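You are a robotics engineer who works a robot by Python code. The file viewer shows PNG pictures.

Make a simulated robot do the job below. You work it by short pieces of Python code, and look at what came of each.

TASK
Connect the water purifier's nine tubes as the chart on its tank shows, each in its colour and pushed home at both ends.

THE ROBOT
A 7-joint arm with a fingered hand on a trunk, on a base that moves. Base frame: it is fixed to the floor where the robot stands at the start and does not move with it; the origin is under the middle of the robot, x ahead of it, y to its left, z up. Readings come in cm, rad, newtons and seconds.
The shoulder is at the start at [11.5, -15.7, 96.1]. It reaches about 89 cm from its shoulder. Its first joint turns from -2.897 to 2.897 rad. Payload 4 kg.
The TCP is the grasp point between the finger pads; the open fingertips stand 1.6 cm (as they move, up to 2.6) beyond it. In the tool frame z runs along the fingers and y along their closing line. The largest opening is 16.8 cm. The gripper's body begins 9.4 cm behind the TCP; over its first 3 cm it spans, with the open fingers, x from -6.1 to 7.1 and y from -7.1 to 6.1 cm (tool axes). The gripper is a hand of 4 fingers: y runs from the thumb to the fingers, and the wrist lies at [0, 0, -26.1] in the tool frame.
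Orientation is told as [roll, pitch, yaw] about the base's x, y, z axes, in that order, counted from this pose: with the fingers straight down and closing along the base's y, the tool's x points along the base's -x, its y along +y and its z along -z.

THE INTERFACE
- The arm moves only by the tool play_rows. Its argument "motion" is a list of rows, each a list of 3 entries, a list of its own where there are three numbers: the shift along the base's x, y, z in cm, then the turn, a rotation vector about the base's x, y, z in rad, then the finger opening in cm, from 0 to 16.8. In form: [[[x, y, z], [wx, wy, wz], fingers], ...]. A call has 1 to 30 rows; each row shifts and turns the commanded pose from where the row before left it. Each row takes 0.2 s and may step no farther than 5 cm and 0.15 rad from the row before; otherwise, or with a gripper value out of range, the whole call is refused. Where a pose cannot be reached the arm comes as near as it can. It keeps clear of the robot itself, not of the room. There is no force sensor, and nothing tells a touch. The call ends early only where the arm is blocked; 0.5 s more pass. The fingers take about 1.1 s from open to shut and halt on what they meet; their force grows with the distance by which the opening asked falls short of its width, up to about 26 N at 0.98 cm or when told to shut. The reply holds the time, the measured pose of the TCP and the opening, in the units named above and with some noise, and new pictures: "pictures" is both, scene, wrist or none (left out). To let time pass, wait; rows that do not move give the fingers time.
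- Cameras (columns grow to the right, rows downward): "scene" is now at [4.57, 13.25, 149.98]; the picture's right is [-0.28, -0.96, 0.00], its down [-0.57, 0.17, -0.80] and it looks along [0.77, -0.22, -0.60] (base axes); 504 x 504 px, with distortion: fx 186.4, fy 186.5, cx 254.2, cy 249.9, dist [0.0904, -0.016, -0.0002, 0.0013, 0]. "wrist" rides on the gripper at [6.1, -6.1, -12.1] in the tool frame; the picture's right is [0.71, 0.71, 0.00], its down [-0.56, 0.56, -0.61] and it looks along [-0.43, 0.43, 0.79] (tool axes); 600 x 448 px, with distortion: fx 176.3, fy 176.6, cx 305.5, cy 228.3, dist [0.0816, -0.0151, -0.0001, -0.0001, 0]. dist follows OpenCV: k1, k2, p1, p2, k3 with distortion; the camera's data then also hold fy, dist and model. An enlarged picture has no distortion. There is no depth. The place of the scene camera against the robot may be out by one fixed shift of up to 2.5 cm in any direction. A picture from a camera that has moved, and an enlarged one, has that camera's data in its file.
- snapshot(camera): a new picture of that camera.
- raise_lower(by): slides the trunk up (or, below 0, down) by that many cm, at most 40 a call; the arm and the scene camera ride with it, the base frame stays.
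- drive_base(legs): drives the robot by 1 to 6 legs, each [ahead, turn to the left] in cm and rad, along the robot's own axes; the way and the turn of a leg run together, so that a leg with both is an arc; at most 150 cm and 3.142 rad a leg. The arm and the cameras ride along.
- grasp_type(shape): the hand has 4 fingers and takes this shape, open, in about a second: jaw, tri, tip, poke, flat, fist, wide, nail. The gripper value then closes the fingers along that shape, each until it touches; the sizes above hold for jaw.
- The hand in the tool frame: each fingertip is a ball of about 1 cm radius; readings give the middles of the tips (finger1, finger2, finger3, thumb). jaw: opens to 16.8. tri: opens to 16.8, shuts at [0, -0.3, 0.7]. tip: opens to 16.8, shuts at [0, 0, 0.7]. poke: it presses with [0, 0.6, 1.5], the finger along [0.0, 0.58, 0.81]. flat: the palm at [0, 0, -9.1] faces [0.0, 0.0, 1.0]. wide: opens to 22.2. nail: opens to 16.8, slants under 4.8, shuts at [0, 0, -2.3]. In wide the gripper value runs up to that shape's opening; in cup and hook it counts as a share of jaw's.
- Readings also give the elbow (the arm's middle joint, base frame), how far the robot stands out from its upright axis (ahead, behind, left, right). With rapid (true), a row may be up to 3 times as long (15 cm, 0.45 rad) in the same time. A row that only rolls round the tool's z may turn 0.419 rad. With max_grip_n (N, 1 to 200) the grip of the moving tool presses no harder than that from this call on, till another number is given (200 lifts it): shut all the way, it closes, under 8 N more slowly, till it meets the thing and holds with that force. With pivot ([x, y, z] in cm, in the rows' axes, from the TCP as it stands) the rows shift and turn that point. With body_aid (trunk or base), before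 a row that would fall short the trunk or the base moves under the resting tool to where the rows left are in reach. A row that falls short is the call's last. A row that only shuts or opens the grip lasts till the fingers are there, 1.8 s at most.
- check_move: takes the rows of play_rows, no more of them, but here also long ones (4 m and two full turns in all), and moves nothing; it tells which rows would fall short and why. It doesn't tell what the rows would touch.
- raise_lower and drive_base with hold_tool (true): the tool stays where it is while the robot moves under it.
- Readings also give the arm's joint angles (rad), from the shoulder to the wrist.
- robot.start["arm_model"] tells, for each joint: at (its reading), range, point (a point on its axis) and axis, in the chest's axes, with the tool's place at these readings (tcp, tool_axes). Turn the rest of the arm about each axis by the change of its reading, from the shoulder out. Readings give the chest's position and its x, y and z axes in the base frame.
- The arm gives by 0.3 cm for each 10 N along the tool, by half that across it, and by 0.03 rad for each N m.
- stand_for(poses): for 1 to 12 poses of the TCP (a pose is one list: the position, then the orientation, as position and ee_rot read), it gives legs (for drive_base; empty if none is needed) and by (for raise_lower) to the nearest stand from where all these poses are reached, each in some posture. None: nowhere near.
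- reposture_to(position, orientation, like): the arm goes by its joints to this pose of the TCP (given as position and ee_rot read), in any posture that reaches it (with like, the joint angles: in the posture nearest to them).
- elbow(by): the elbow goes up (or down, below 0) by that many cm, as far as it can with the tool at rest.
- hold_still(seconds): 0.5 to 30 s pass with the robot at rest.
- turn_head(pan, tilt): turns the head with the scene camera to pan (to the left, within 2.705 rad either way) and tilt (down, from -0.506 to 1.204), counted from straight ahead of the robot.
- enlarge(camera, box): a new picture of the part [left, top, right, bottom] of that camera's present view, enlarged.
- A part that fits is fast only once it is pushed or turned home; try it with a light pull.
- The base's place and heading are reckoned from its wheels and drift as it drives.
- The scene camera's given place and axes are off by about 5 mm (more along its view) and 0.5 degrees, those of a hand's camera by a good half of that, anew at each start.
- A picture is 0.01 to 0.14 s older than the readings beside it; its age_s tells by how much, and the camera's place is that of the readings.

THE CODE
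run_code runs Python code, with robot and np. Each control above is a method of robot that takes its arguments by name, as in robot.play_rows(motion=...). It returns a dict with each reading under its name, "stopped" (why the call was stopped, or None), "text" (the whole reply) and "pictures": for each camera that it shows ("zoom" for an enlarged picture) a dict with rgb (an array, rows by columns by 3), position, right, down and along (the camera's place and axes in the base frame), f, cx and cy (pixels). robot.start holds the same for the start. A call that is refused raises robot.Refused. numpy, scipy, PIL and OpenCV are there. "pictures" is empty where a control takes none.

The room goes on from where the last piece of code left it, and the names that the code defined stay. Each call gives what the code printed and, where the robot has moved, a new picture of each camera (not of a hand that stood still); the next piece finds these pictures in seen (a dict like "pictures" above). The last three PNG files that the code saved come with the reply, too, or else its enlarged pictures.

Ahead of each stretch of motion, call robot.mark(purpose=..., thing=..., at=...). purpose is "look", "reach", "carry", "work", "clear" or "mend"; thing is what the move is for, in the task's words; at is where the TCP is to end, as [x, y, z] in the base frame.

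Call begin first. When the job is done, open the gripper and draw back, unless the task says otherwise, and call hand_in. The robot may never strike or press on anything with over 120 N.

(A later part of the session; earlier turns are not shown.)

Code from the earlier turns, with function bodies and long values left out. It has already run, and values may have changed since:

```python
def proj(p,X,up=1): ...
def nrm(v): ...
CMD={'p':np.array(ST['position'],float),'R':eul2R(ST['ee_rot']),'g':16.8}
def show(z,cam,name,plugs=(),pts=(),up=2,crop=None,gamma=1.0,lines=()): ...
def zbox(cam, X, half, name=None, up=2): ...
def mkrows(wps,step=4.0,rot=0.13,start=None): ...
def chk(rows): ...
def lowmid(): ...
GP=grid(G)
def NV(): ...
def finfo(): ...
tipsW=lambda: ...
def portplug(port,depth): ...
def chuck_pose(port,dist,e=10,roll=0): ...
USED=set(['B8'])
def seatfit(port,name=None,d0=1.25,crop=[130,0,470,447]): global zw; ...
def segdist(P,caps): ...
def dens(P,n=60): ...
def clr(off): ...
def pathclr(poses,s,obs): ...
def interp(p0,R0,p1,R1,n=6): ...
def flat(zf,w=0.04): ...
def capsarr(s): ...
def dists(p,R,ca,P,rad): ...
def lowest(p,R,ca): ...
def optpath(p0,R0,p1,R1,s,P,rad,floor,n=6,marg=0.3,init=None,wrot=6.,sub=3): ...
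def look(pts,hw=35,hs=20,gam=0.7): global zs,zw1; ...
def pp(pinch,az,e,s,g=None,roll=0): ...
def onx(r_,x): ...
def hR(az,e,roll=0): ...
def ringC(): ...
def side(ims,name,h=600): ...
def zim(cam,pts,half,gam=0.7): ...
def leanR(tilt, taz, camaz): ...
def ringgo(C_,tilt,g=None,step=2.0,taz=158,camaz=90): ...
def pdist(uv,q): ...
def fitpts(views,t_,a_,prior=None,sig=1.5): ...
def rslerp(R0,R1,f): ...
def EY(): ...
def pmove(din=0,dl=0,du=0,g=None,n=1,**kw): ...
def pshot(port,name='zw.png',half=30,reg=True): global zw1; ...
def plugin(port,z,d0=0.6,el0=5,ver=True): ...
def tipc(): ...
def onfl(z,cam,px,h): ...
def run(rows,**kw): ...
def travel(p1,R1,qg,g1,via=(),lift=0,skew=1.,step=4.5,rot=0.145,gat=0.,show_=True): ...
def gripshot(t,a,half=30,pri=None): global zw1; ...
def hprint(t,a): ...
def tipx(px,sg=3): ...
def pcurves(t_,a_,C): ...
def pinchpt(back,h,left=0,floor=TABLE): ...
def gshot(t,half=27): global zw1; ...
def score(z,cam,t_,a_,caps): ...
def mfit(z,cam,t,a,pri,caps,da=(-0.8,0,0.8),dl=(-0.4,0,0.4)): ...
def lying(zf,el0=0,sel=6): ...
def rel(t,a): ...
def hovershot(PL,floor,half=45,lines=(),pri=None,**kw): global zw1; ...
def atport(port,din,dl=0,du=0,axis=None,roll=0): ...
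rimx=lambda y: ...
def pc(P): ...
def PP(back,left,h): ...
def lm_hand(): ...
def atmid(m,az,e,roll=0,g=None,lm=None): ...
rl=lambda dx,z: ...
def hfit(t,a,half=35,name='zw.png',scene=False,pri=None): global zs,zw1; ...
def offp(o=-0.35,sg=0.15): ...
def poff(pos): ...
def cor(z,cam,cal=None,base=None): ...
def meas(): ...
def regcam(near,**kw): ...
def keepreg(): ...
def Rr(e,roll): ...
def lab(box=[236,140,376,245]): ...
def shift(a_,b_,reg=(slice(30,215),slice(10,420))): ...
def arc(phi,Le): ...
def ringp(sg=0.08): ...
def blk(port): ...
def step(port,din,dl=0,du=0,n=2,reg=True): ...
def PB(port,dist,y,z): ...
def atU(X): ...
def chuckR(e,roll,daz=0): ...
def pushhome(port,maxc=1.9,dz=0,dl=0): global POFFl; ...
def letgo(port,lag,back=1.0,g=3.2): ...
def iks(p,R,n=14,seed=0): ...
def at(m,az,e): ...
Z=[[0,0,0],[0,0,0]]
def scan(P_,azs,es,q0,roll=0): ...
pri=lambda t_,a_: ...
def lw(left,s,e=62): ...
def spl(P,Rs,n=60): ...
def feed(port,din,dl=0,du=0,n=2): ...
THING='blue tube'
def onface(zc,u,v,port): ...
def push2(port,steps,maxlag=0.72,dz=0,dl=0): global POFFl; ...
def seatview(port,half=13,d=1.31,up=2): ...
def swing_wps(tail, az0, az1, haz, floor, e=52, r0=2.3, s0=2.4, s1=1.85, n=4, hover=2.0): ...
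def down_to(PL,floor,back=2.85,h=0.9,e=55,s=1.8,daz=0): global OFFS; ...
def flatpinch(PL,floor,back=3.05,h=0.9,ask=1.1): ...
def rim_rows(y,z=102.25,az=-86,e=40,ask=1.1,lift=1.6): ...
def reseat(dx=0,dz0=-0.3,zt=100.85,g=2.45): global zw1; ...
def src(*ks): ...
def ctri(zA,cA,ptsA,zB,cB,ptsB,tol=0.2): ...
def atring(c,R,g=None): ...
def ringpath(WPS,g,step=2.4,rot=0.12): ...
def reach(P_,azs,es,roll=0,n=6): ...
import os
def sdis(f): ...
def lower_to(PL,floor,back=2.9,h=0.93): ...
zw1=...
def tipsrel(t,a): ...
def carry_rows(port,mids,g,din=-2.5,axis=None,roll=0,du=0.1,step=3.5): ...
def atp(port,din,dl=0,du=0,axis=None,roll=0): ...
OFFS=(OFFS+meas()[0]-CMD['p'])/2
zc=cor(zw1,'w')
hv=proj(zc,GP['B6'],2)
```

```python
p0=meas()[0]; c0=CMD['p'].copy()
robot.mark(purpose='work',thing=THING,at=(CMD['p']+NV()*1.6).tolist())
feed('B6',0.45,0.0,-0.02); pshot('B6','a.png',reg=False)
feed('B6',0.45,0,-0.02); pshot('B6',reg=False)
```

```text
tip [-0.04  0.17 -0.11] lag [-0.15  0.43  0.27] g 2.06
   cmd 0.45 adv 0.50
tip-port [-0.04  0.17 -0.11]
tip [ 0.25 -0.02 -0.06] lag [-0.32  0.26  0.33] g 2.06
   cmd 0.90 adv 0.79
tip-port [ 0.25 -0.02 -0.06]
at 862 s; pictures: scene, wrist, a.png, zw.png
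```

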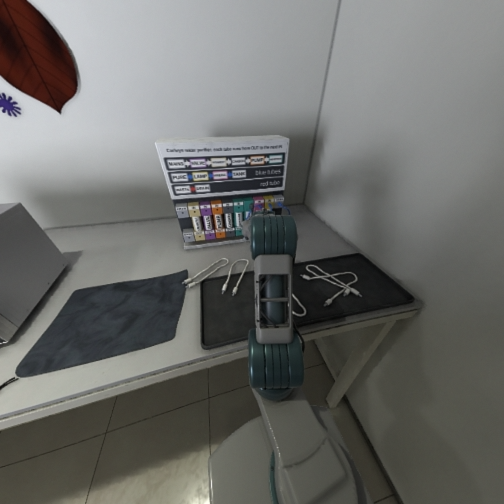

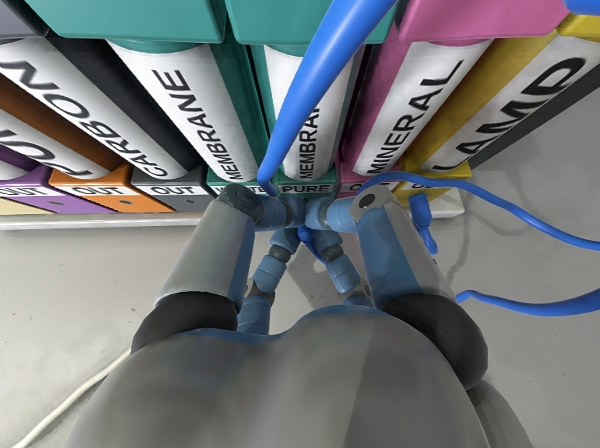

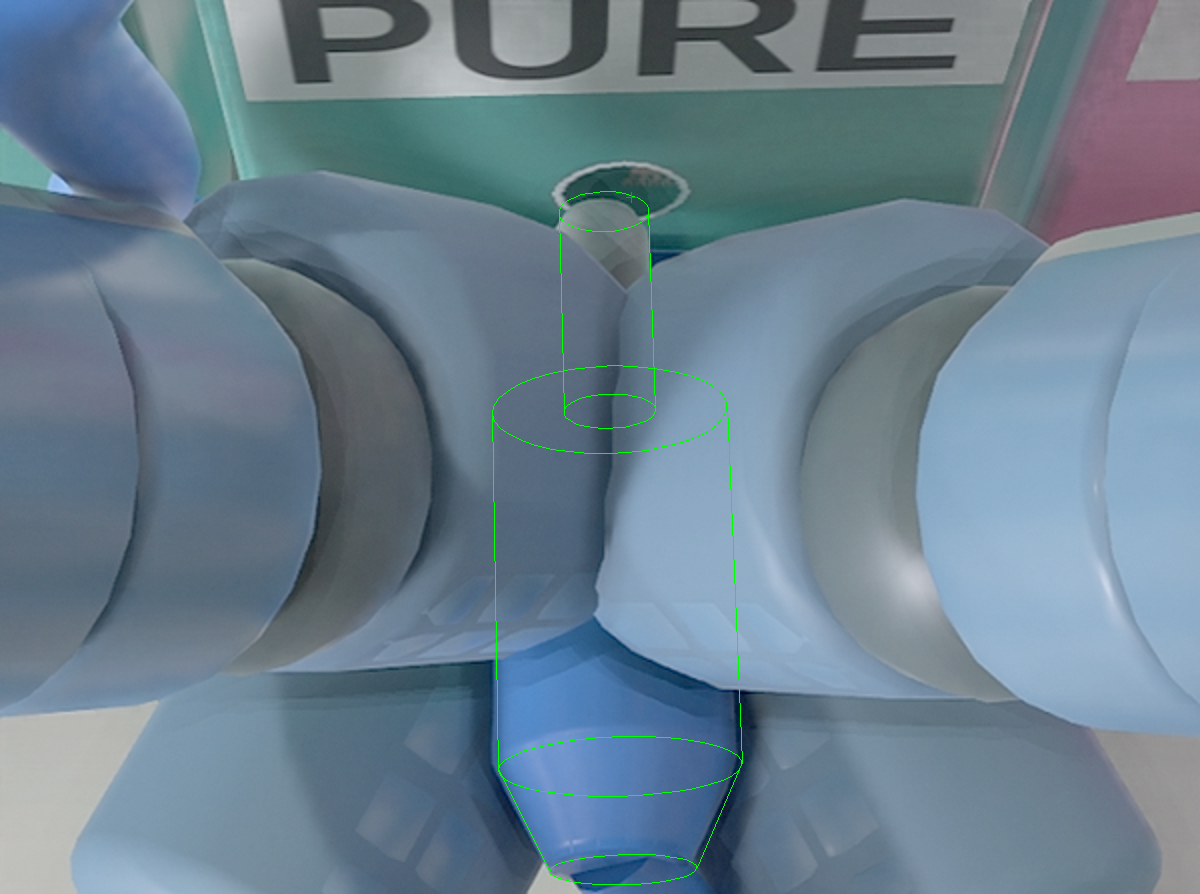

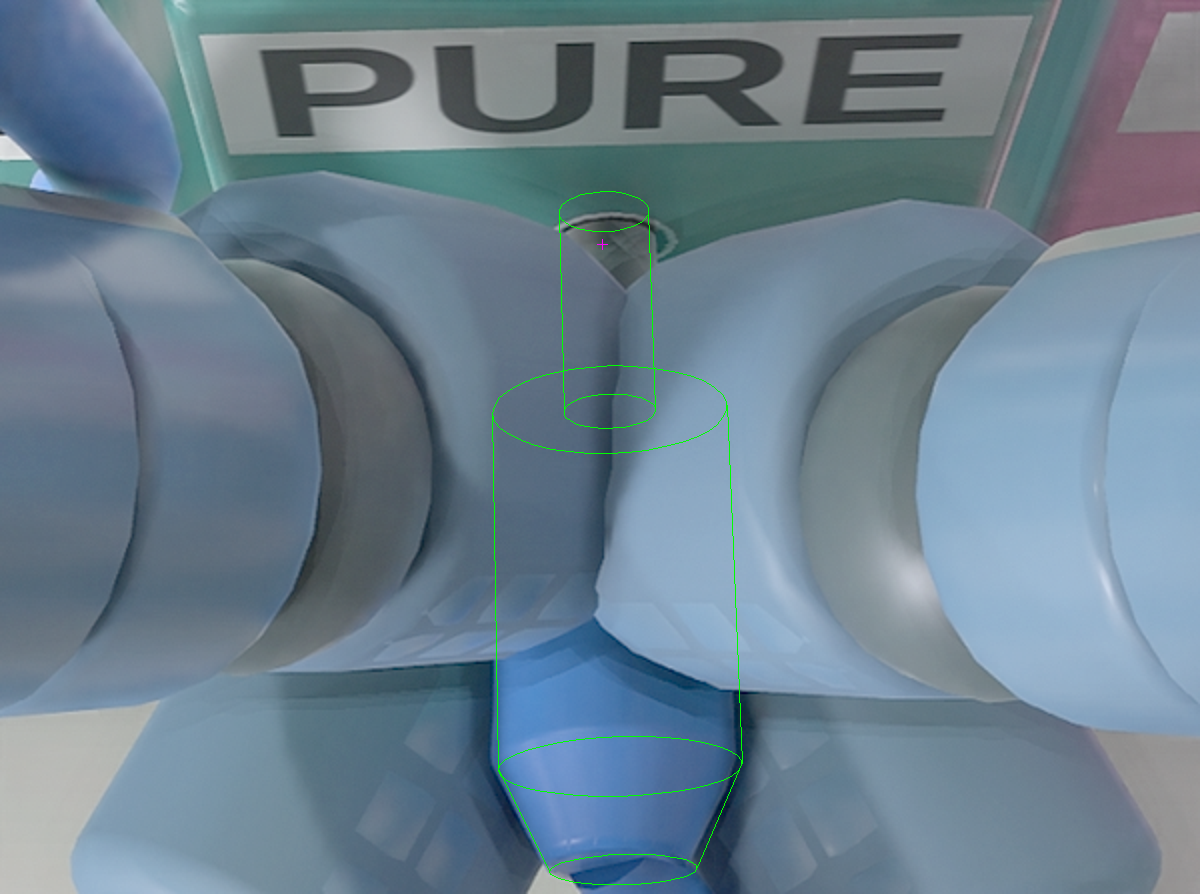

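```python
feed('B6',0.45,0,0.0); pshot('B6','a.png',reg=False)
pmove(0,0,0,g=0.0,max_grip_n=200,quiet=True); keepreg(); finfo()
feed('B6',0.4,0,0.0); pshot('B6',reg=False); print(tipsW()-GP['B6'])
```

```text
tip [ 0.53  0.13 -0.05] lag [-0.48  0.42  0.34] g 1.8
   cmd 1.35 adv 1.08
tip-port [ 0.53  0.13 -0.05]
g 1.75 tips(u,w,z): cam side [ 0.54 -0.62  0.15] [0.59 0.67 0.21] far side [-1.15 -1.17  0.57] [-1.18  1.18  0.62] z world [107.09 105.48 105.38 107.06]
tip [ 0.77  0.05 -0.  ] lag [-0.64  0.34  0.39] g 1.75
   cmd 1.75 adv 1.31
tip-port [ 0.77  0.05 -0.  ]
[[-1.56 -0.33  1.  ]
 [-2.18 -1.01 -0.55]
 [-1.98  1.33 -0.64]
 [-1.31  0.8   1.04]]
at 864 s; pictures: scene, wrist, a.png, zw.png
```

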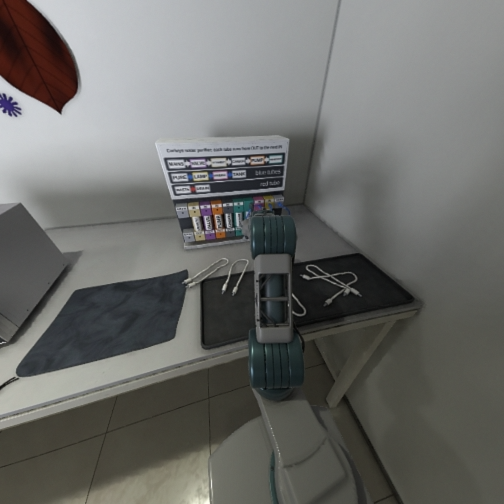

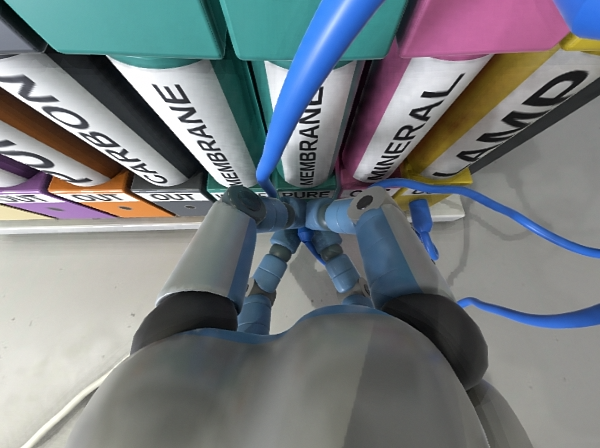

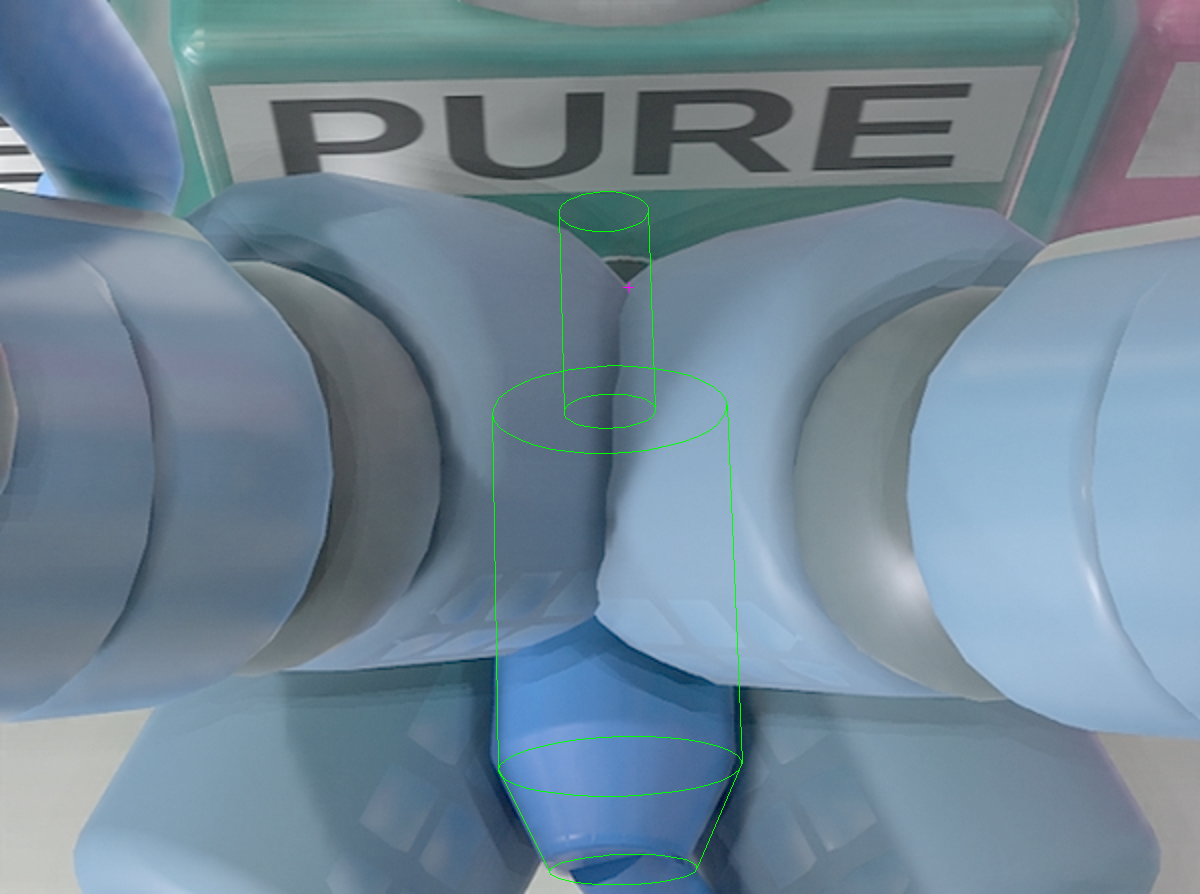

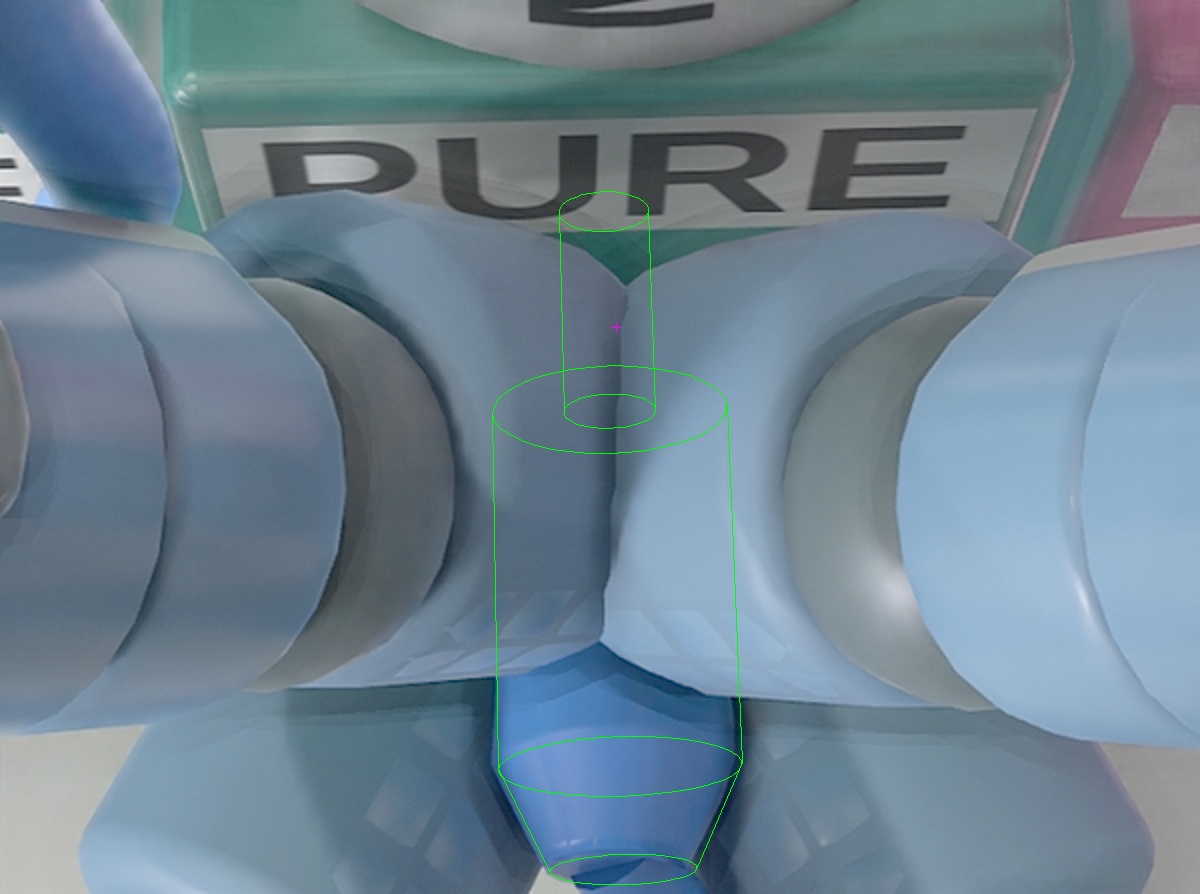

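```python
feed('B6',0.3,0,0.0,n=1); pshot('B6',reg=False); print(tipsW()-GP['B6'])
```

```text
tip [ 0.81 -0.01  0.03] lag [-0.91  0.3   0.43] g 1.78
   cmd 2.05 adv 1.35
tip-port [ 0.81 -0.01  0.03]
[[-1.53 -0.38  1.04]
 [-2.15 -1.06 -0.51]
 [-1.95  1.28 -0.6 ]
 [-1.27  0.74  1.08]]
at 865 s; pictures: scene, wrist, zw.png
```

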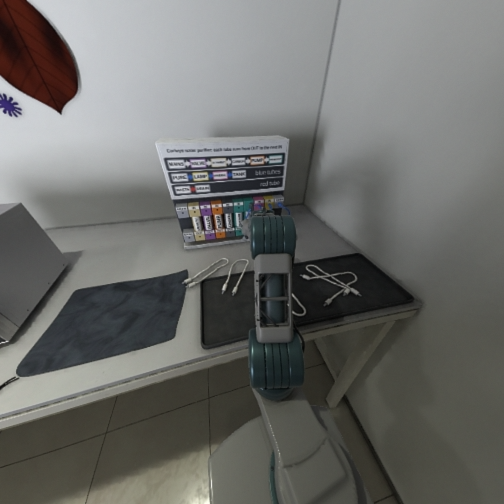

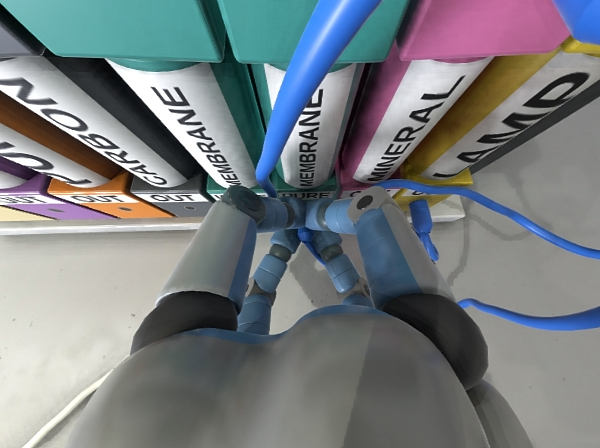

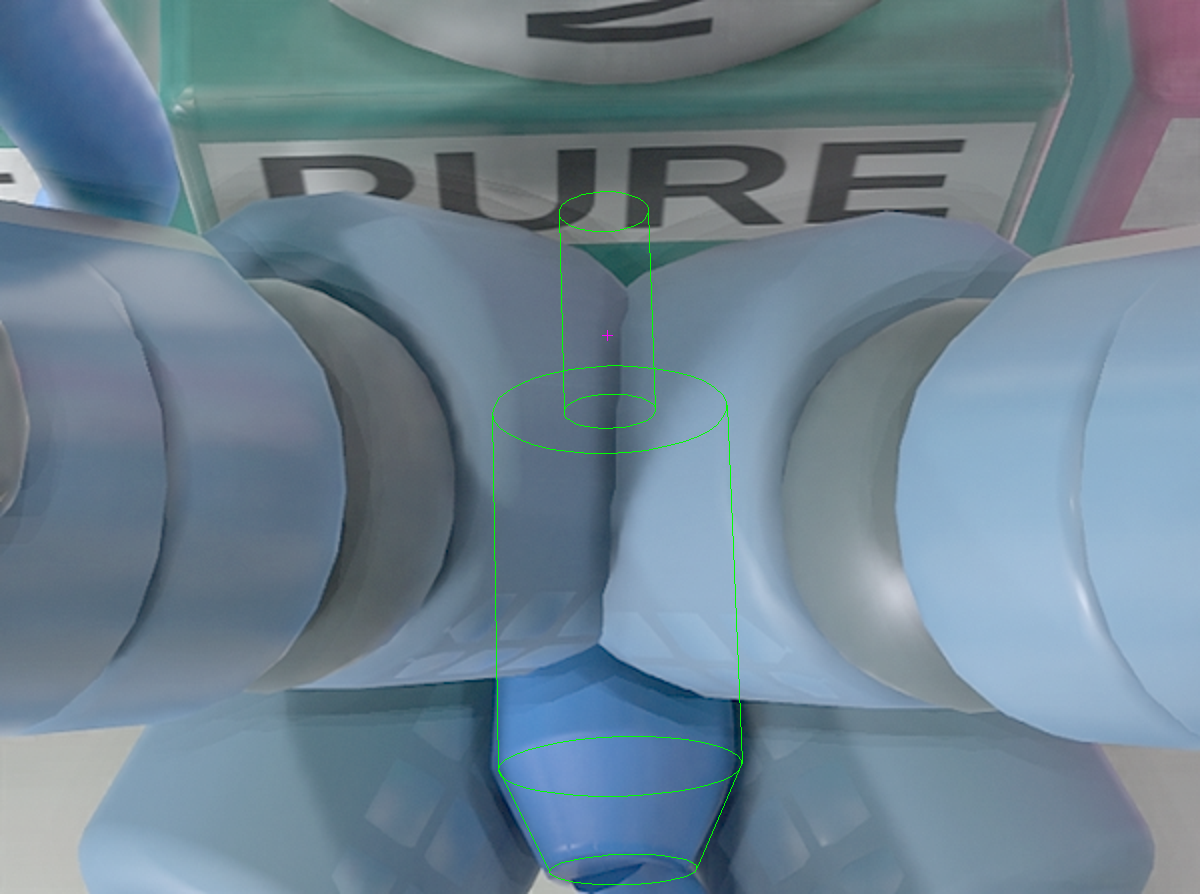

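```python
feed('B6',-0.7,0,0,n=2); feed('B6',-0.15,0,0,n=1); pshot('B6',reg=False)
```

```text
tip [ 0.82  0.04 -0.02] lag [-0.2   0.31  0.37] g 1.74
   cmd 1.35 adv 1.36
tip [0.73 0.01 0.06] lag [-0.14  0.27  0.44] g 1.62
   cmd 1.20 adv 1.27
tip-port [0.73 0.01 0.06]
at 866 s; pictures: scene, wrist, zw.png
```

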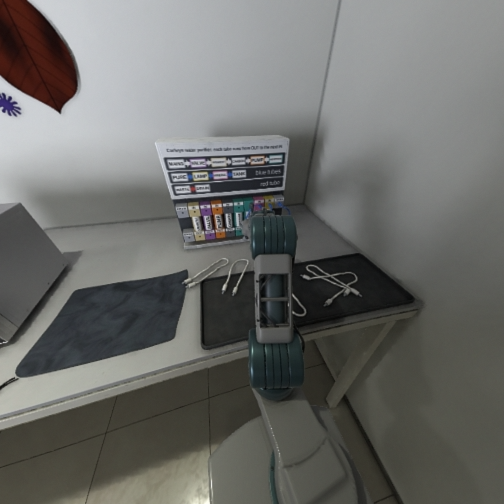

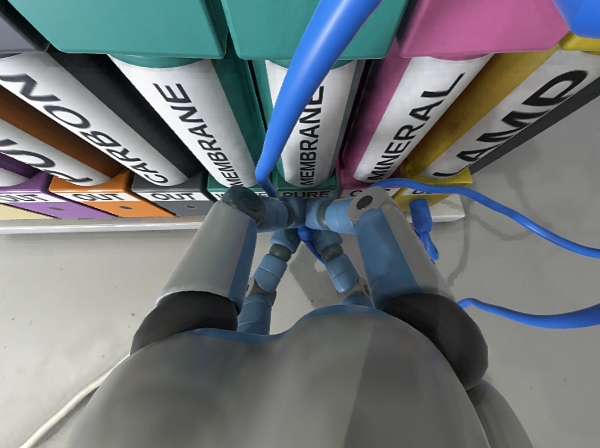

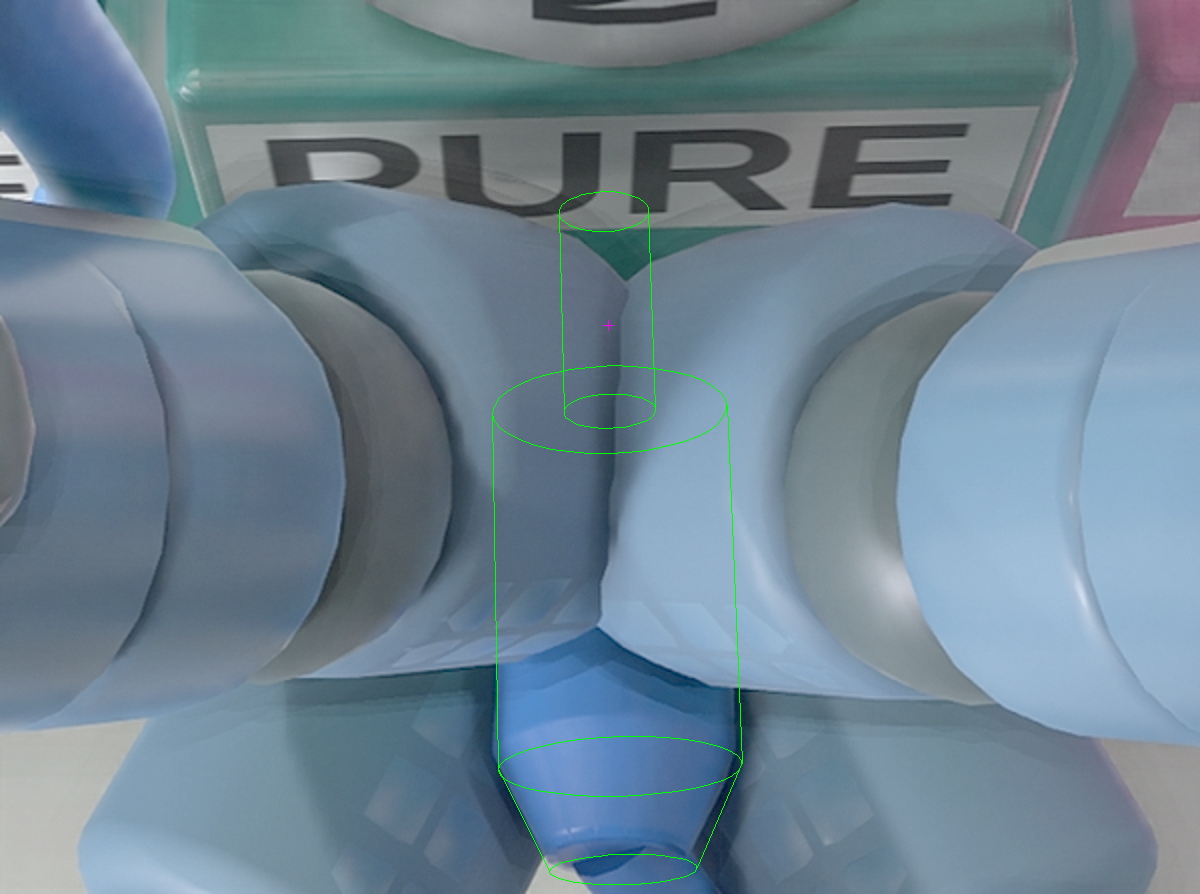

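```python
OFFS=np.array([-0.22,0.3,0.38]); dR=meas()[1]@CMD['R'].T
p_,R_=chuck_pose('B6',1.97,9)
rows=mkrows([(p_-OFFS,dR.T@R_,0.0)],rot=0.085)
r=chk(rows)
if 'every row' in r['text']:
    run([Z+[0.0]]+rows,max_grip_n=5); regcam('B6'); finfo(); print(tipsW()-GP['B6'])
    zw1=zbox('wrist',[GP['B6']-NV()*2],28); show(zw1,'w','zw.png',[portplug('B6',0.8)],pts=[GP['B6']],gamma=0.55)
```

```text
6 rows: every row is in reach
t 867.9 stop None cmd [ 96.78  -8.53 105.88] read-cmd [-0.18  0.22  0.33] g 1.32 q [-0.07  0.4   0.53  2.01 -0.4  -0.75  2.02]
   err [-0.17  0.28  0.32] [0.   0.01 0.01]
reg ['B3', 'B2'] [ 0.15 -0.01  0.07] sd [0.07 0.08 0.05] rms 0.67
g 1.32 tips(u,w,z): cam side [ 0.73 -0.7   0.42] [0.83 0.84 0.51] far side [-1.09 -1.15  0.72] [-1.15  1.2   0.75] z world [106.92 105.08 105.   106.99]
[[-1.9  -0.65  0.77]
 [-1.93 -1.11 -1.07]
 [-1.83  1.23 -1.16]
 [-1.74  0.89  0.84]]
at 868 s; pictures: scene, wrist, zw.png
```

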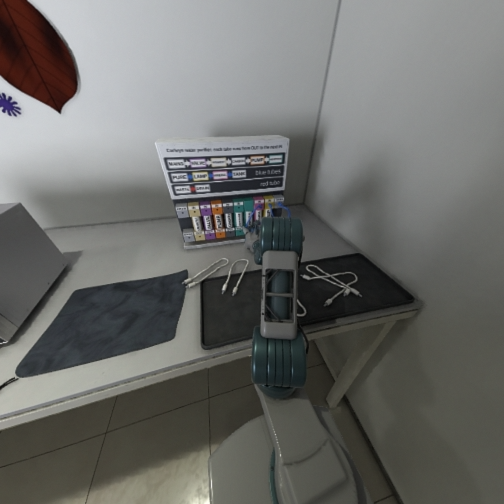

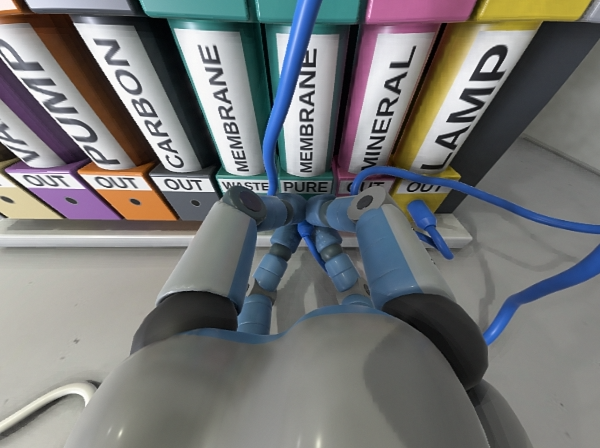

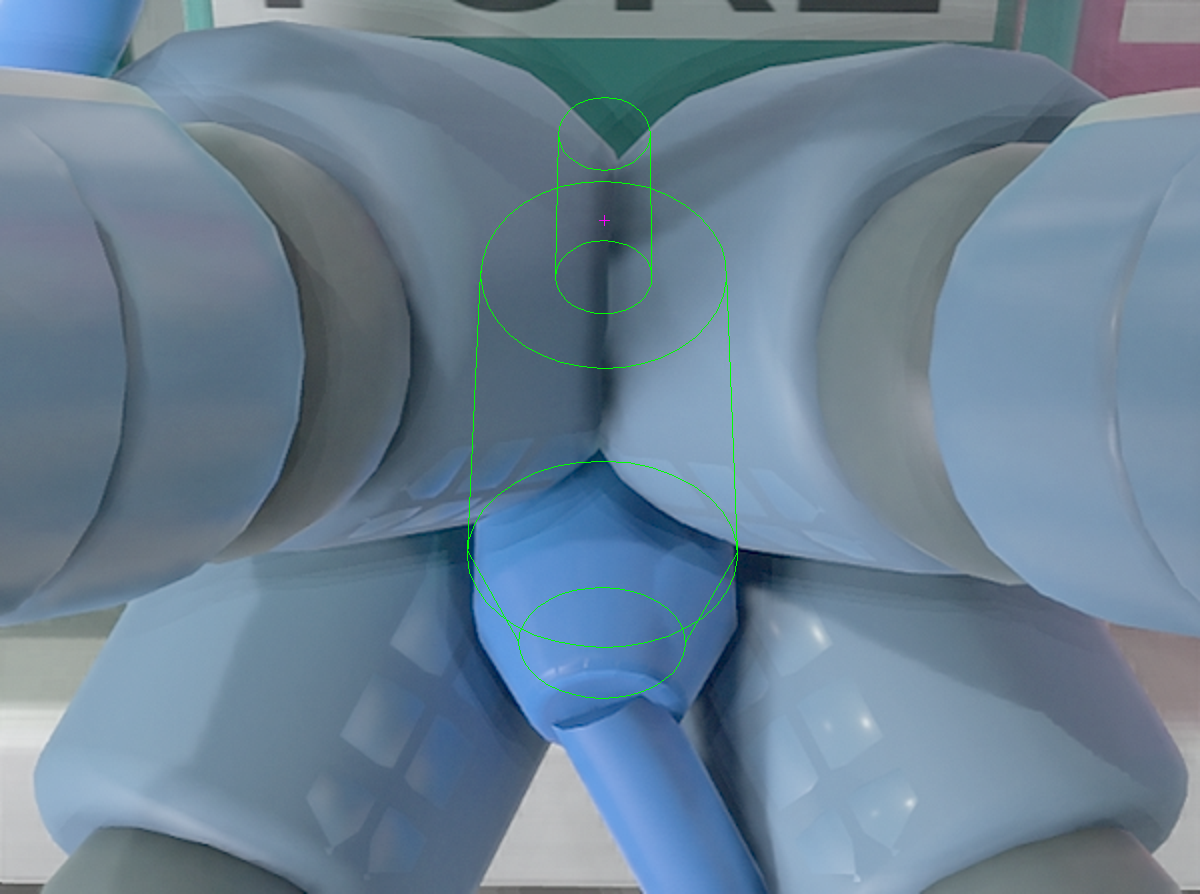

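```python
pts=[('end',(610,668)),('end',(540,700)),('end',(683,705)),('side',(474,560)),('side',(474,600)),('side',(737,570)),('side',(737,610)),('cone',(505,682)),('cone',(712,675))]
m=lowmid(); up_=tipsW()[[0,3]].mean(0)
def pri(t_,a_): return np.r_[np.cross(GP['B6']-t_,a_)/0.05]
t,a=fitpts([(zw1,'w',pts)],*portplug('B6',0.7),prior=pri); print('depth',(t-GP['B6'])@NV()); tipsrel(t,a); show(zw1,'w','zw.png',[(t,a)],pts=[GP['B6']],gamma=0.55)
```

```text
fit [ 99.93  -8.3  106.22] [-0.8  8.8] res [-3.1  3.4  2.7  0.2 -0.1 -0.5  0.9 -0.6  0.1 -0.1  1.   0.7] sd [0.03 0.02 0.05] [0.4  0.86]
depth 0.7548647472768951
tips back,left,up [[2.51, -0.71, 1.1], [2.81, -1.17, -0.72], [2.76, 1.16, -0.81], [2.36, 0.83, 1.14]] dist [1.31 1.38 1.42 1.41]
at 868 s; pictures: zw.png
```

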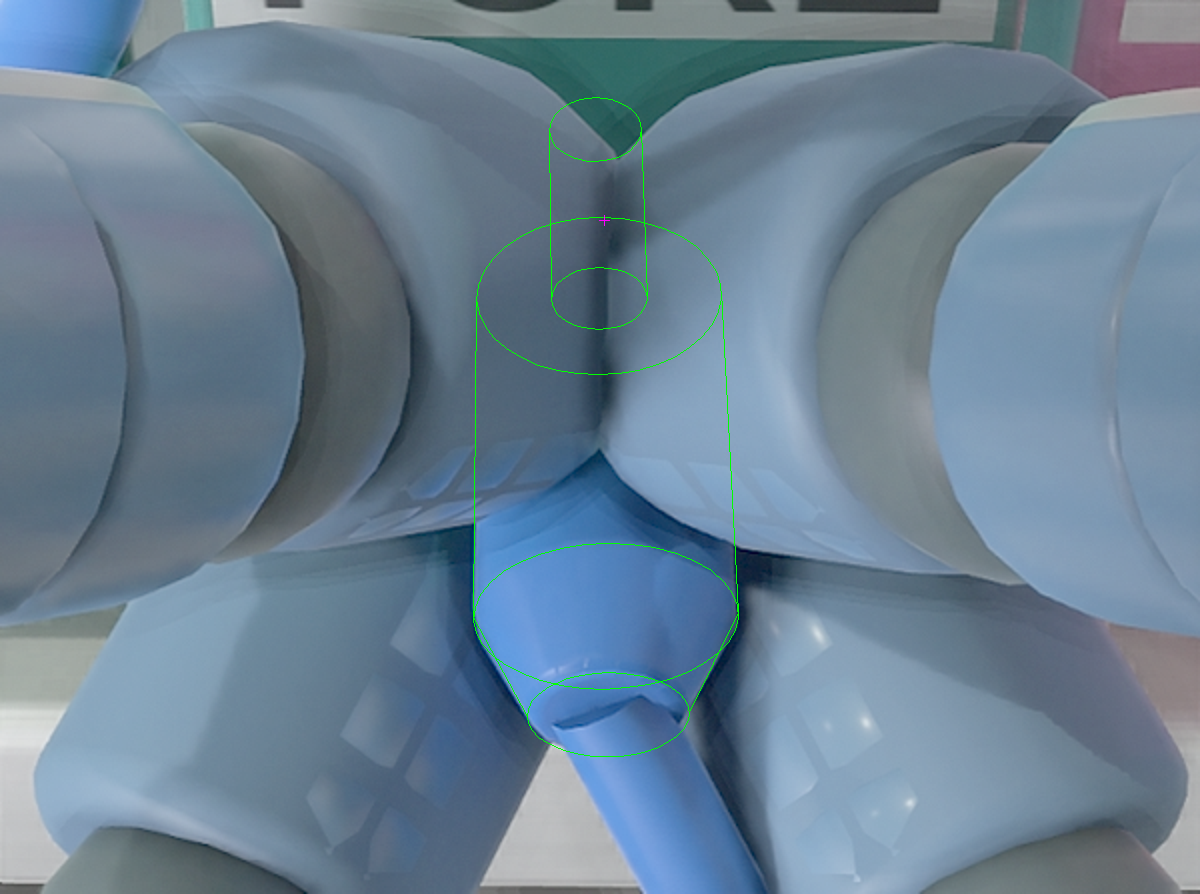

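```python
POFFl=poff(robot.snapshot(camera='wrist')['pictures']['wrist']['position']).copy()
pmove(0.05,0,0.28,quiet=True); keepreg()
lag=push2('B6',(0.5,0.3,0.2,0.15))
zw1=zbox('wrist',[GP['B6']-NV()*2],28); show(zw1,'w','zw.png',[portplug('B6',1.31)],pts=[GP['B6']],gamma=0.55); print(tipsW()-GP['B6'])
```

```text
ring [-1.9   0.06 -0.02] g 1.28
cmd 0.50 adv 0.17 lag 0.33 ring [-1.83  0.09  0.08] g 1.32
cmd 0.80 adv 0.35 lag 0.45 ring [-1.66 -0.02  0.07] g 1.33
cmd 1.00 adv 0.34 lag 0.66 ring [-1.66  0.03  0.13] g 1.35
cmd 1.15 adv 0.35 lag 0.80 ring [-1.65  0.04  0.13] g 1.35
[[-1.71 -0.55  0.91]
 [-1.72 -1.   -0.66]
 [-1.52  1.07 -0.79]
 [-1.65  0.63  1.07]]
at 872 s; pictures: scene, wrist, zw.png
```

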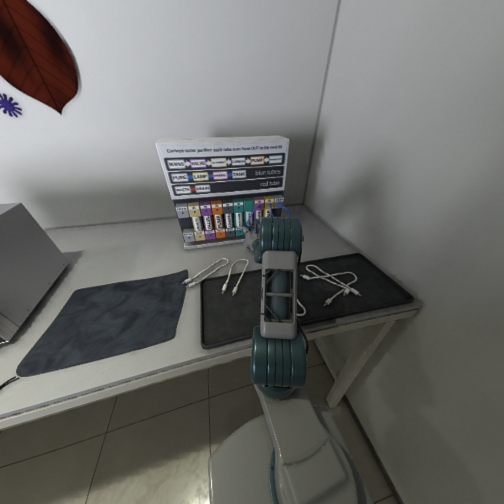

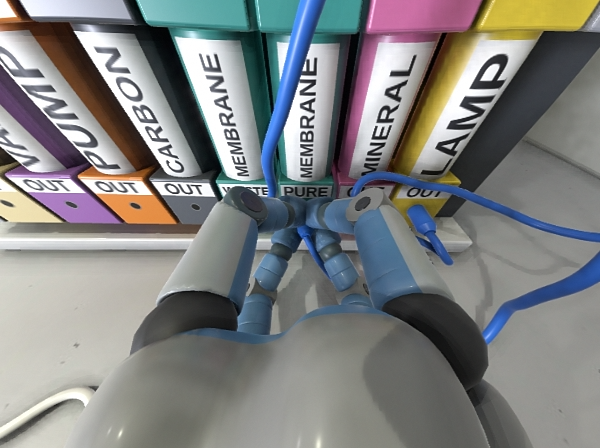

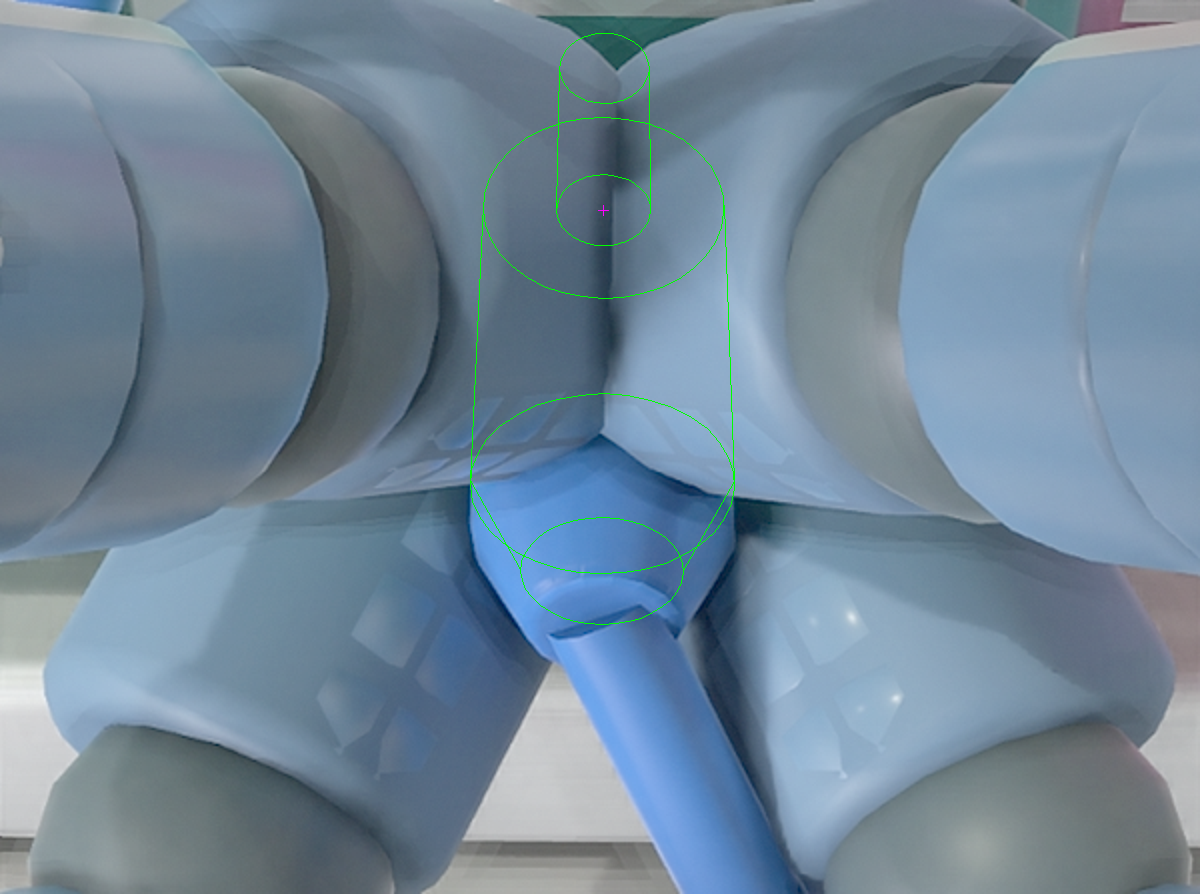

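```python
robot.mark(purpose='work',thing=THING,at=(CMD['p']-NV()*1.4).tolist())
pmove(-lag+0.1,0,-0.05,quiet=True); run([Z+[2.9]],quiet=True); pmove(-0.7,0,0,quiet=True)
regcam('B6'); d=seatfit('B6','zw.png',d0=0.9,crop=None); print(tipc()-GP['B6'])
```

```text
reg ['B3', 'B2'] [0.03 0.02 0.06] sd [0.06 0.07 0.05] rms 0.27
B6 depth 0.86 gap 0.45
[-2.06  0.03  0.16]
at 874 s; pictures: scene, wrist, zw.png
```

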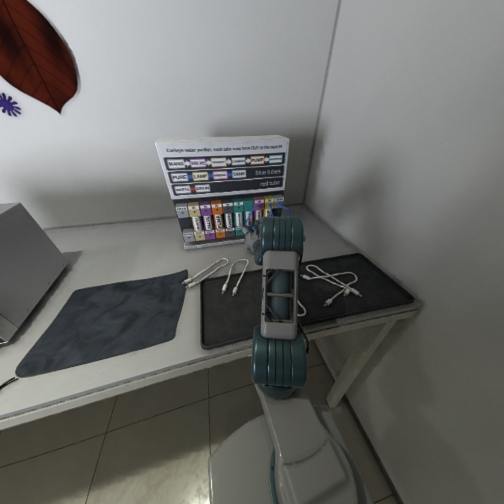

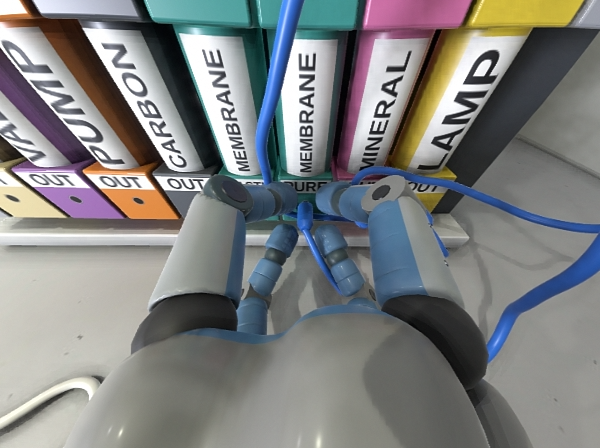

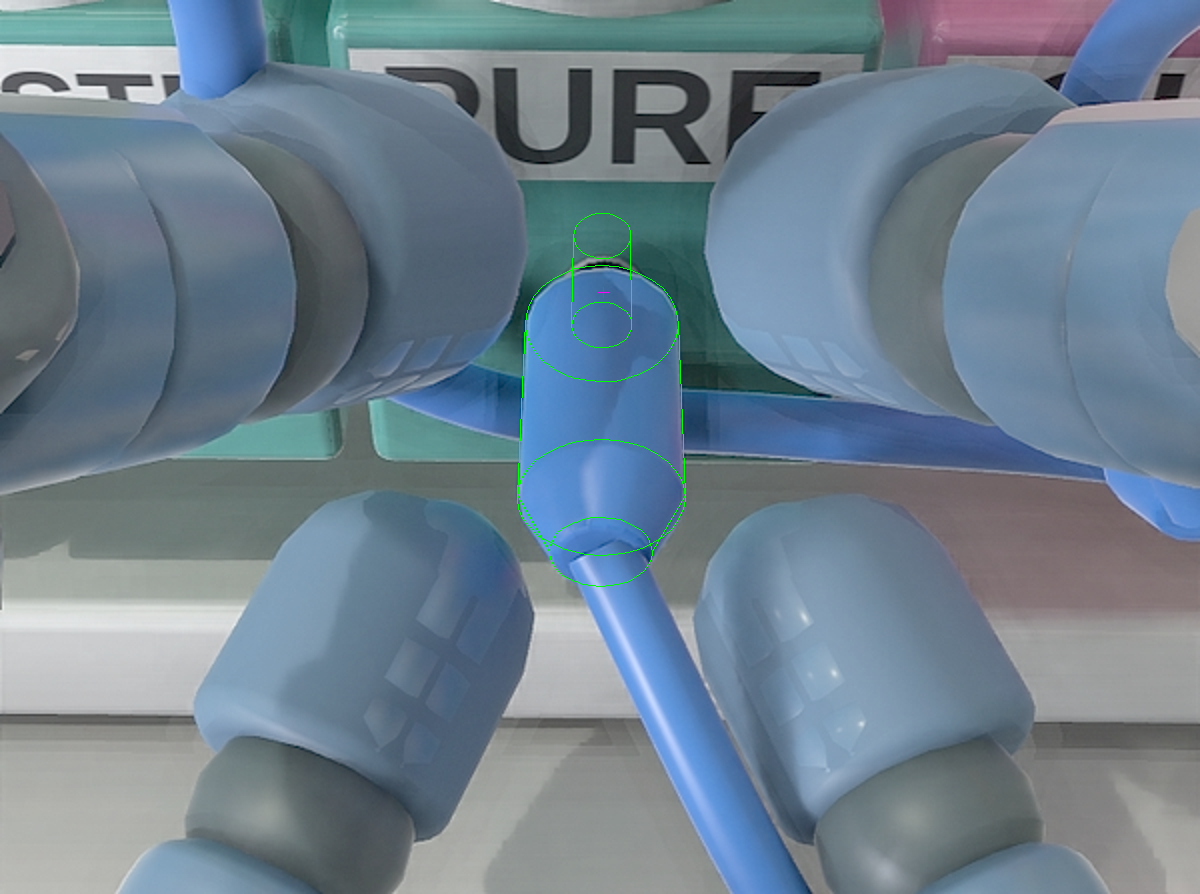

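```python
pmove(-0.3,0.03,-0.2,quiet=True); regcam('B6',verbose=False); print('ring',tipc()-GP['B6'])
lag=push2('B6',(0.6,0.3,0.2,0.15,0.15)); print(lag)
zw1=zbox('wrist',[GP['B6']-NV()*2],28); show(zw1,'w','zw.png',[portplug('B6',1.31)],pts=[GP['B6']],gamma=0.55)
```

```text
ring [-2.2   0.17  0.  ]
ring [-2.19  0.18 -0.02] g 0.79
cmd 0.60 adv 0.13 lag 0.47 ring [-2.08 -0.03 -0.01] g 0.8
cmd 0.90 adv 0.36 lag 0.54 ring [-1.84  0.08  0.11] g 0.84
cmd 1.10 adv 0.56 lag 0.54 ring [-1.64  0.1  -0.05] g 0.84
cmd 1.25 adv 0.58 lag 0.67 ring [-1.68  0.13 -0.05] g 0.85
cmd 1.40 adv 0.62 lag 0.78 ring [-1.62  0.12  0.04] g 0.85
0.779840488370971
at 878 s; pictures: scene, wrist, zw.png
```

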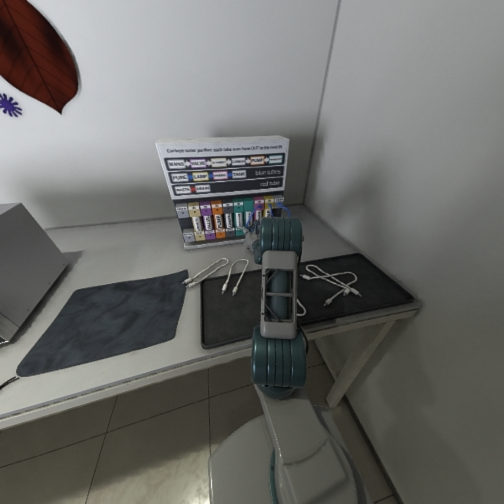

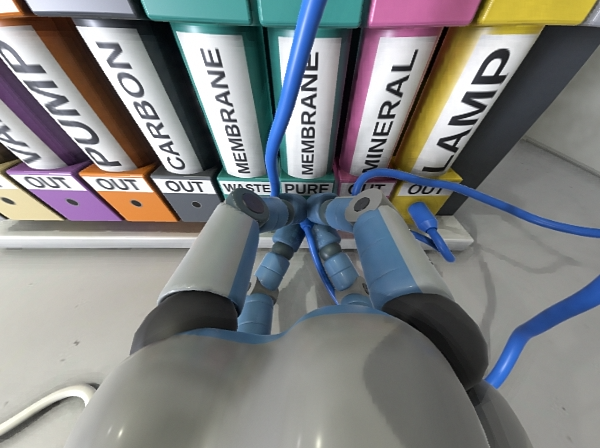

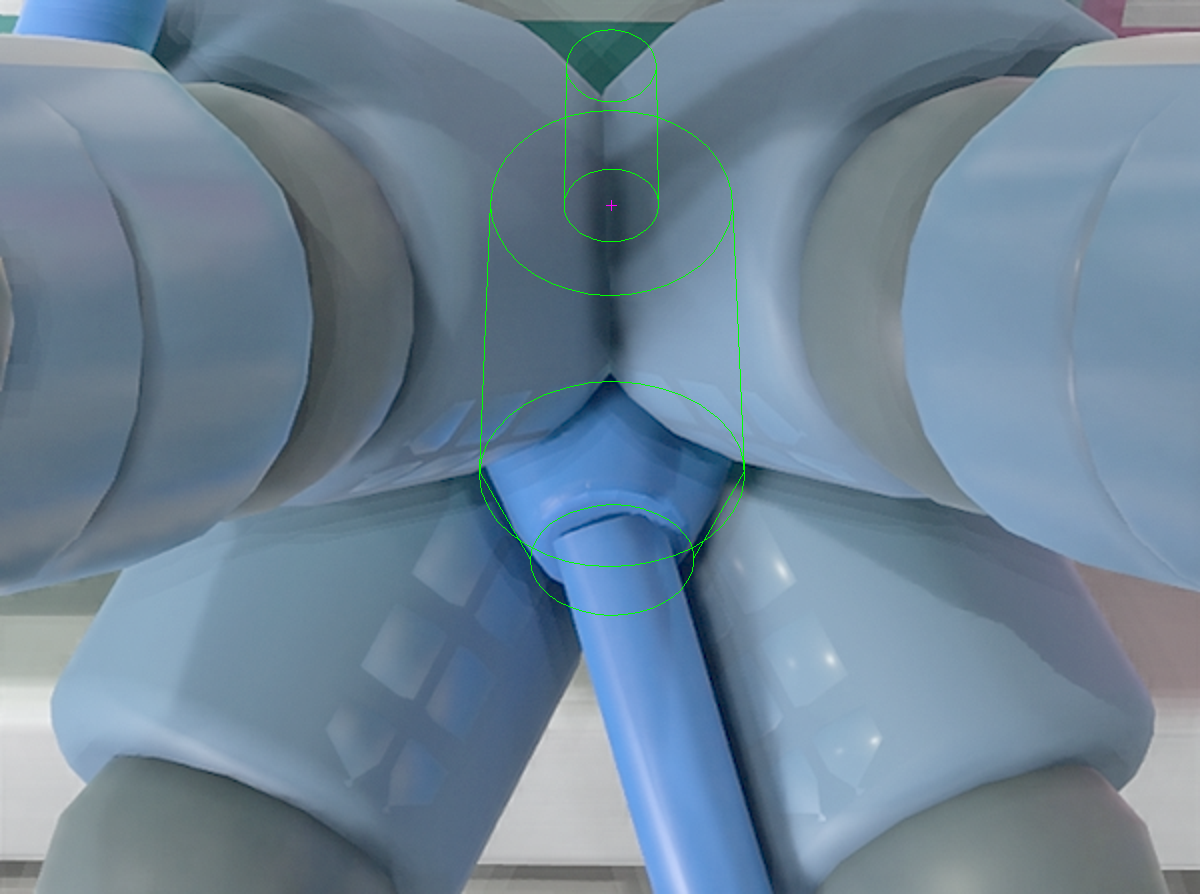

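```python
letgo('B6',lag); USED.add('B6')
def seats(ports,name='a.png',half=20):
    ims=[]
    for k in ports:
        z=zbox('wrist',[GP[k]-NV()*1.2],half)
        L=[[GP[k]+EY()*s1+[0,0,h_],GP[k]+EY()*s2+[0,0,h_]] for h_ in (1.24,-2.26) for s1,s2 in ((-2,-1),(1,2))]
        im=show(z,'w','tmp.png',[portplug(k,1.31)],gamma=0.6,lines=L); ims.append(im.crop((250,0,950,im.height)))
    os.remove('tmp.png'); side(ims,name,h=700)
seats(['B6','B8'])
```

```text
reg ['B3', 'B2', 'B1'] [0.1  0.01 0.06] sd [0.06 0.07 0.04] rms 0.43
B6 depth 1.45 gap -0.14
at 881 s; pictures: scene, wrist, zw.png, a.png
```

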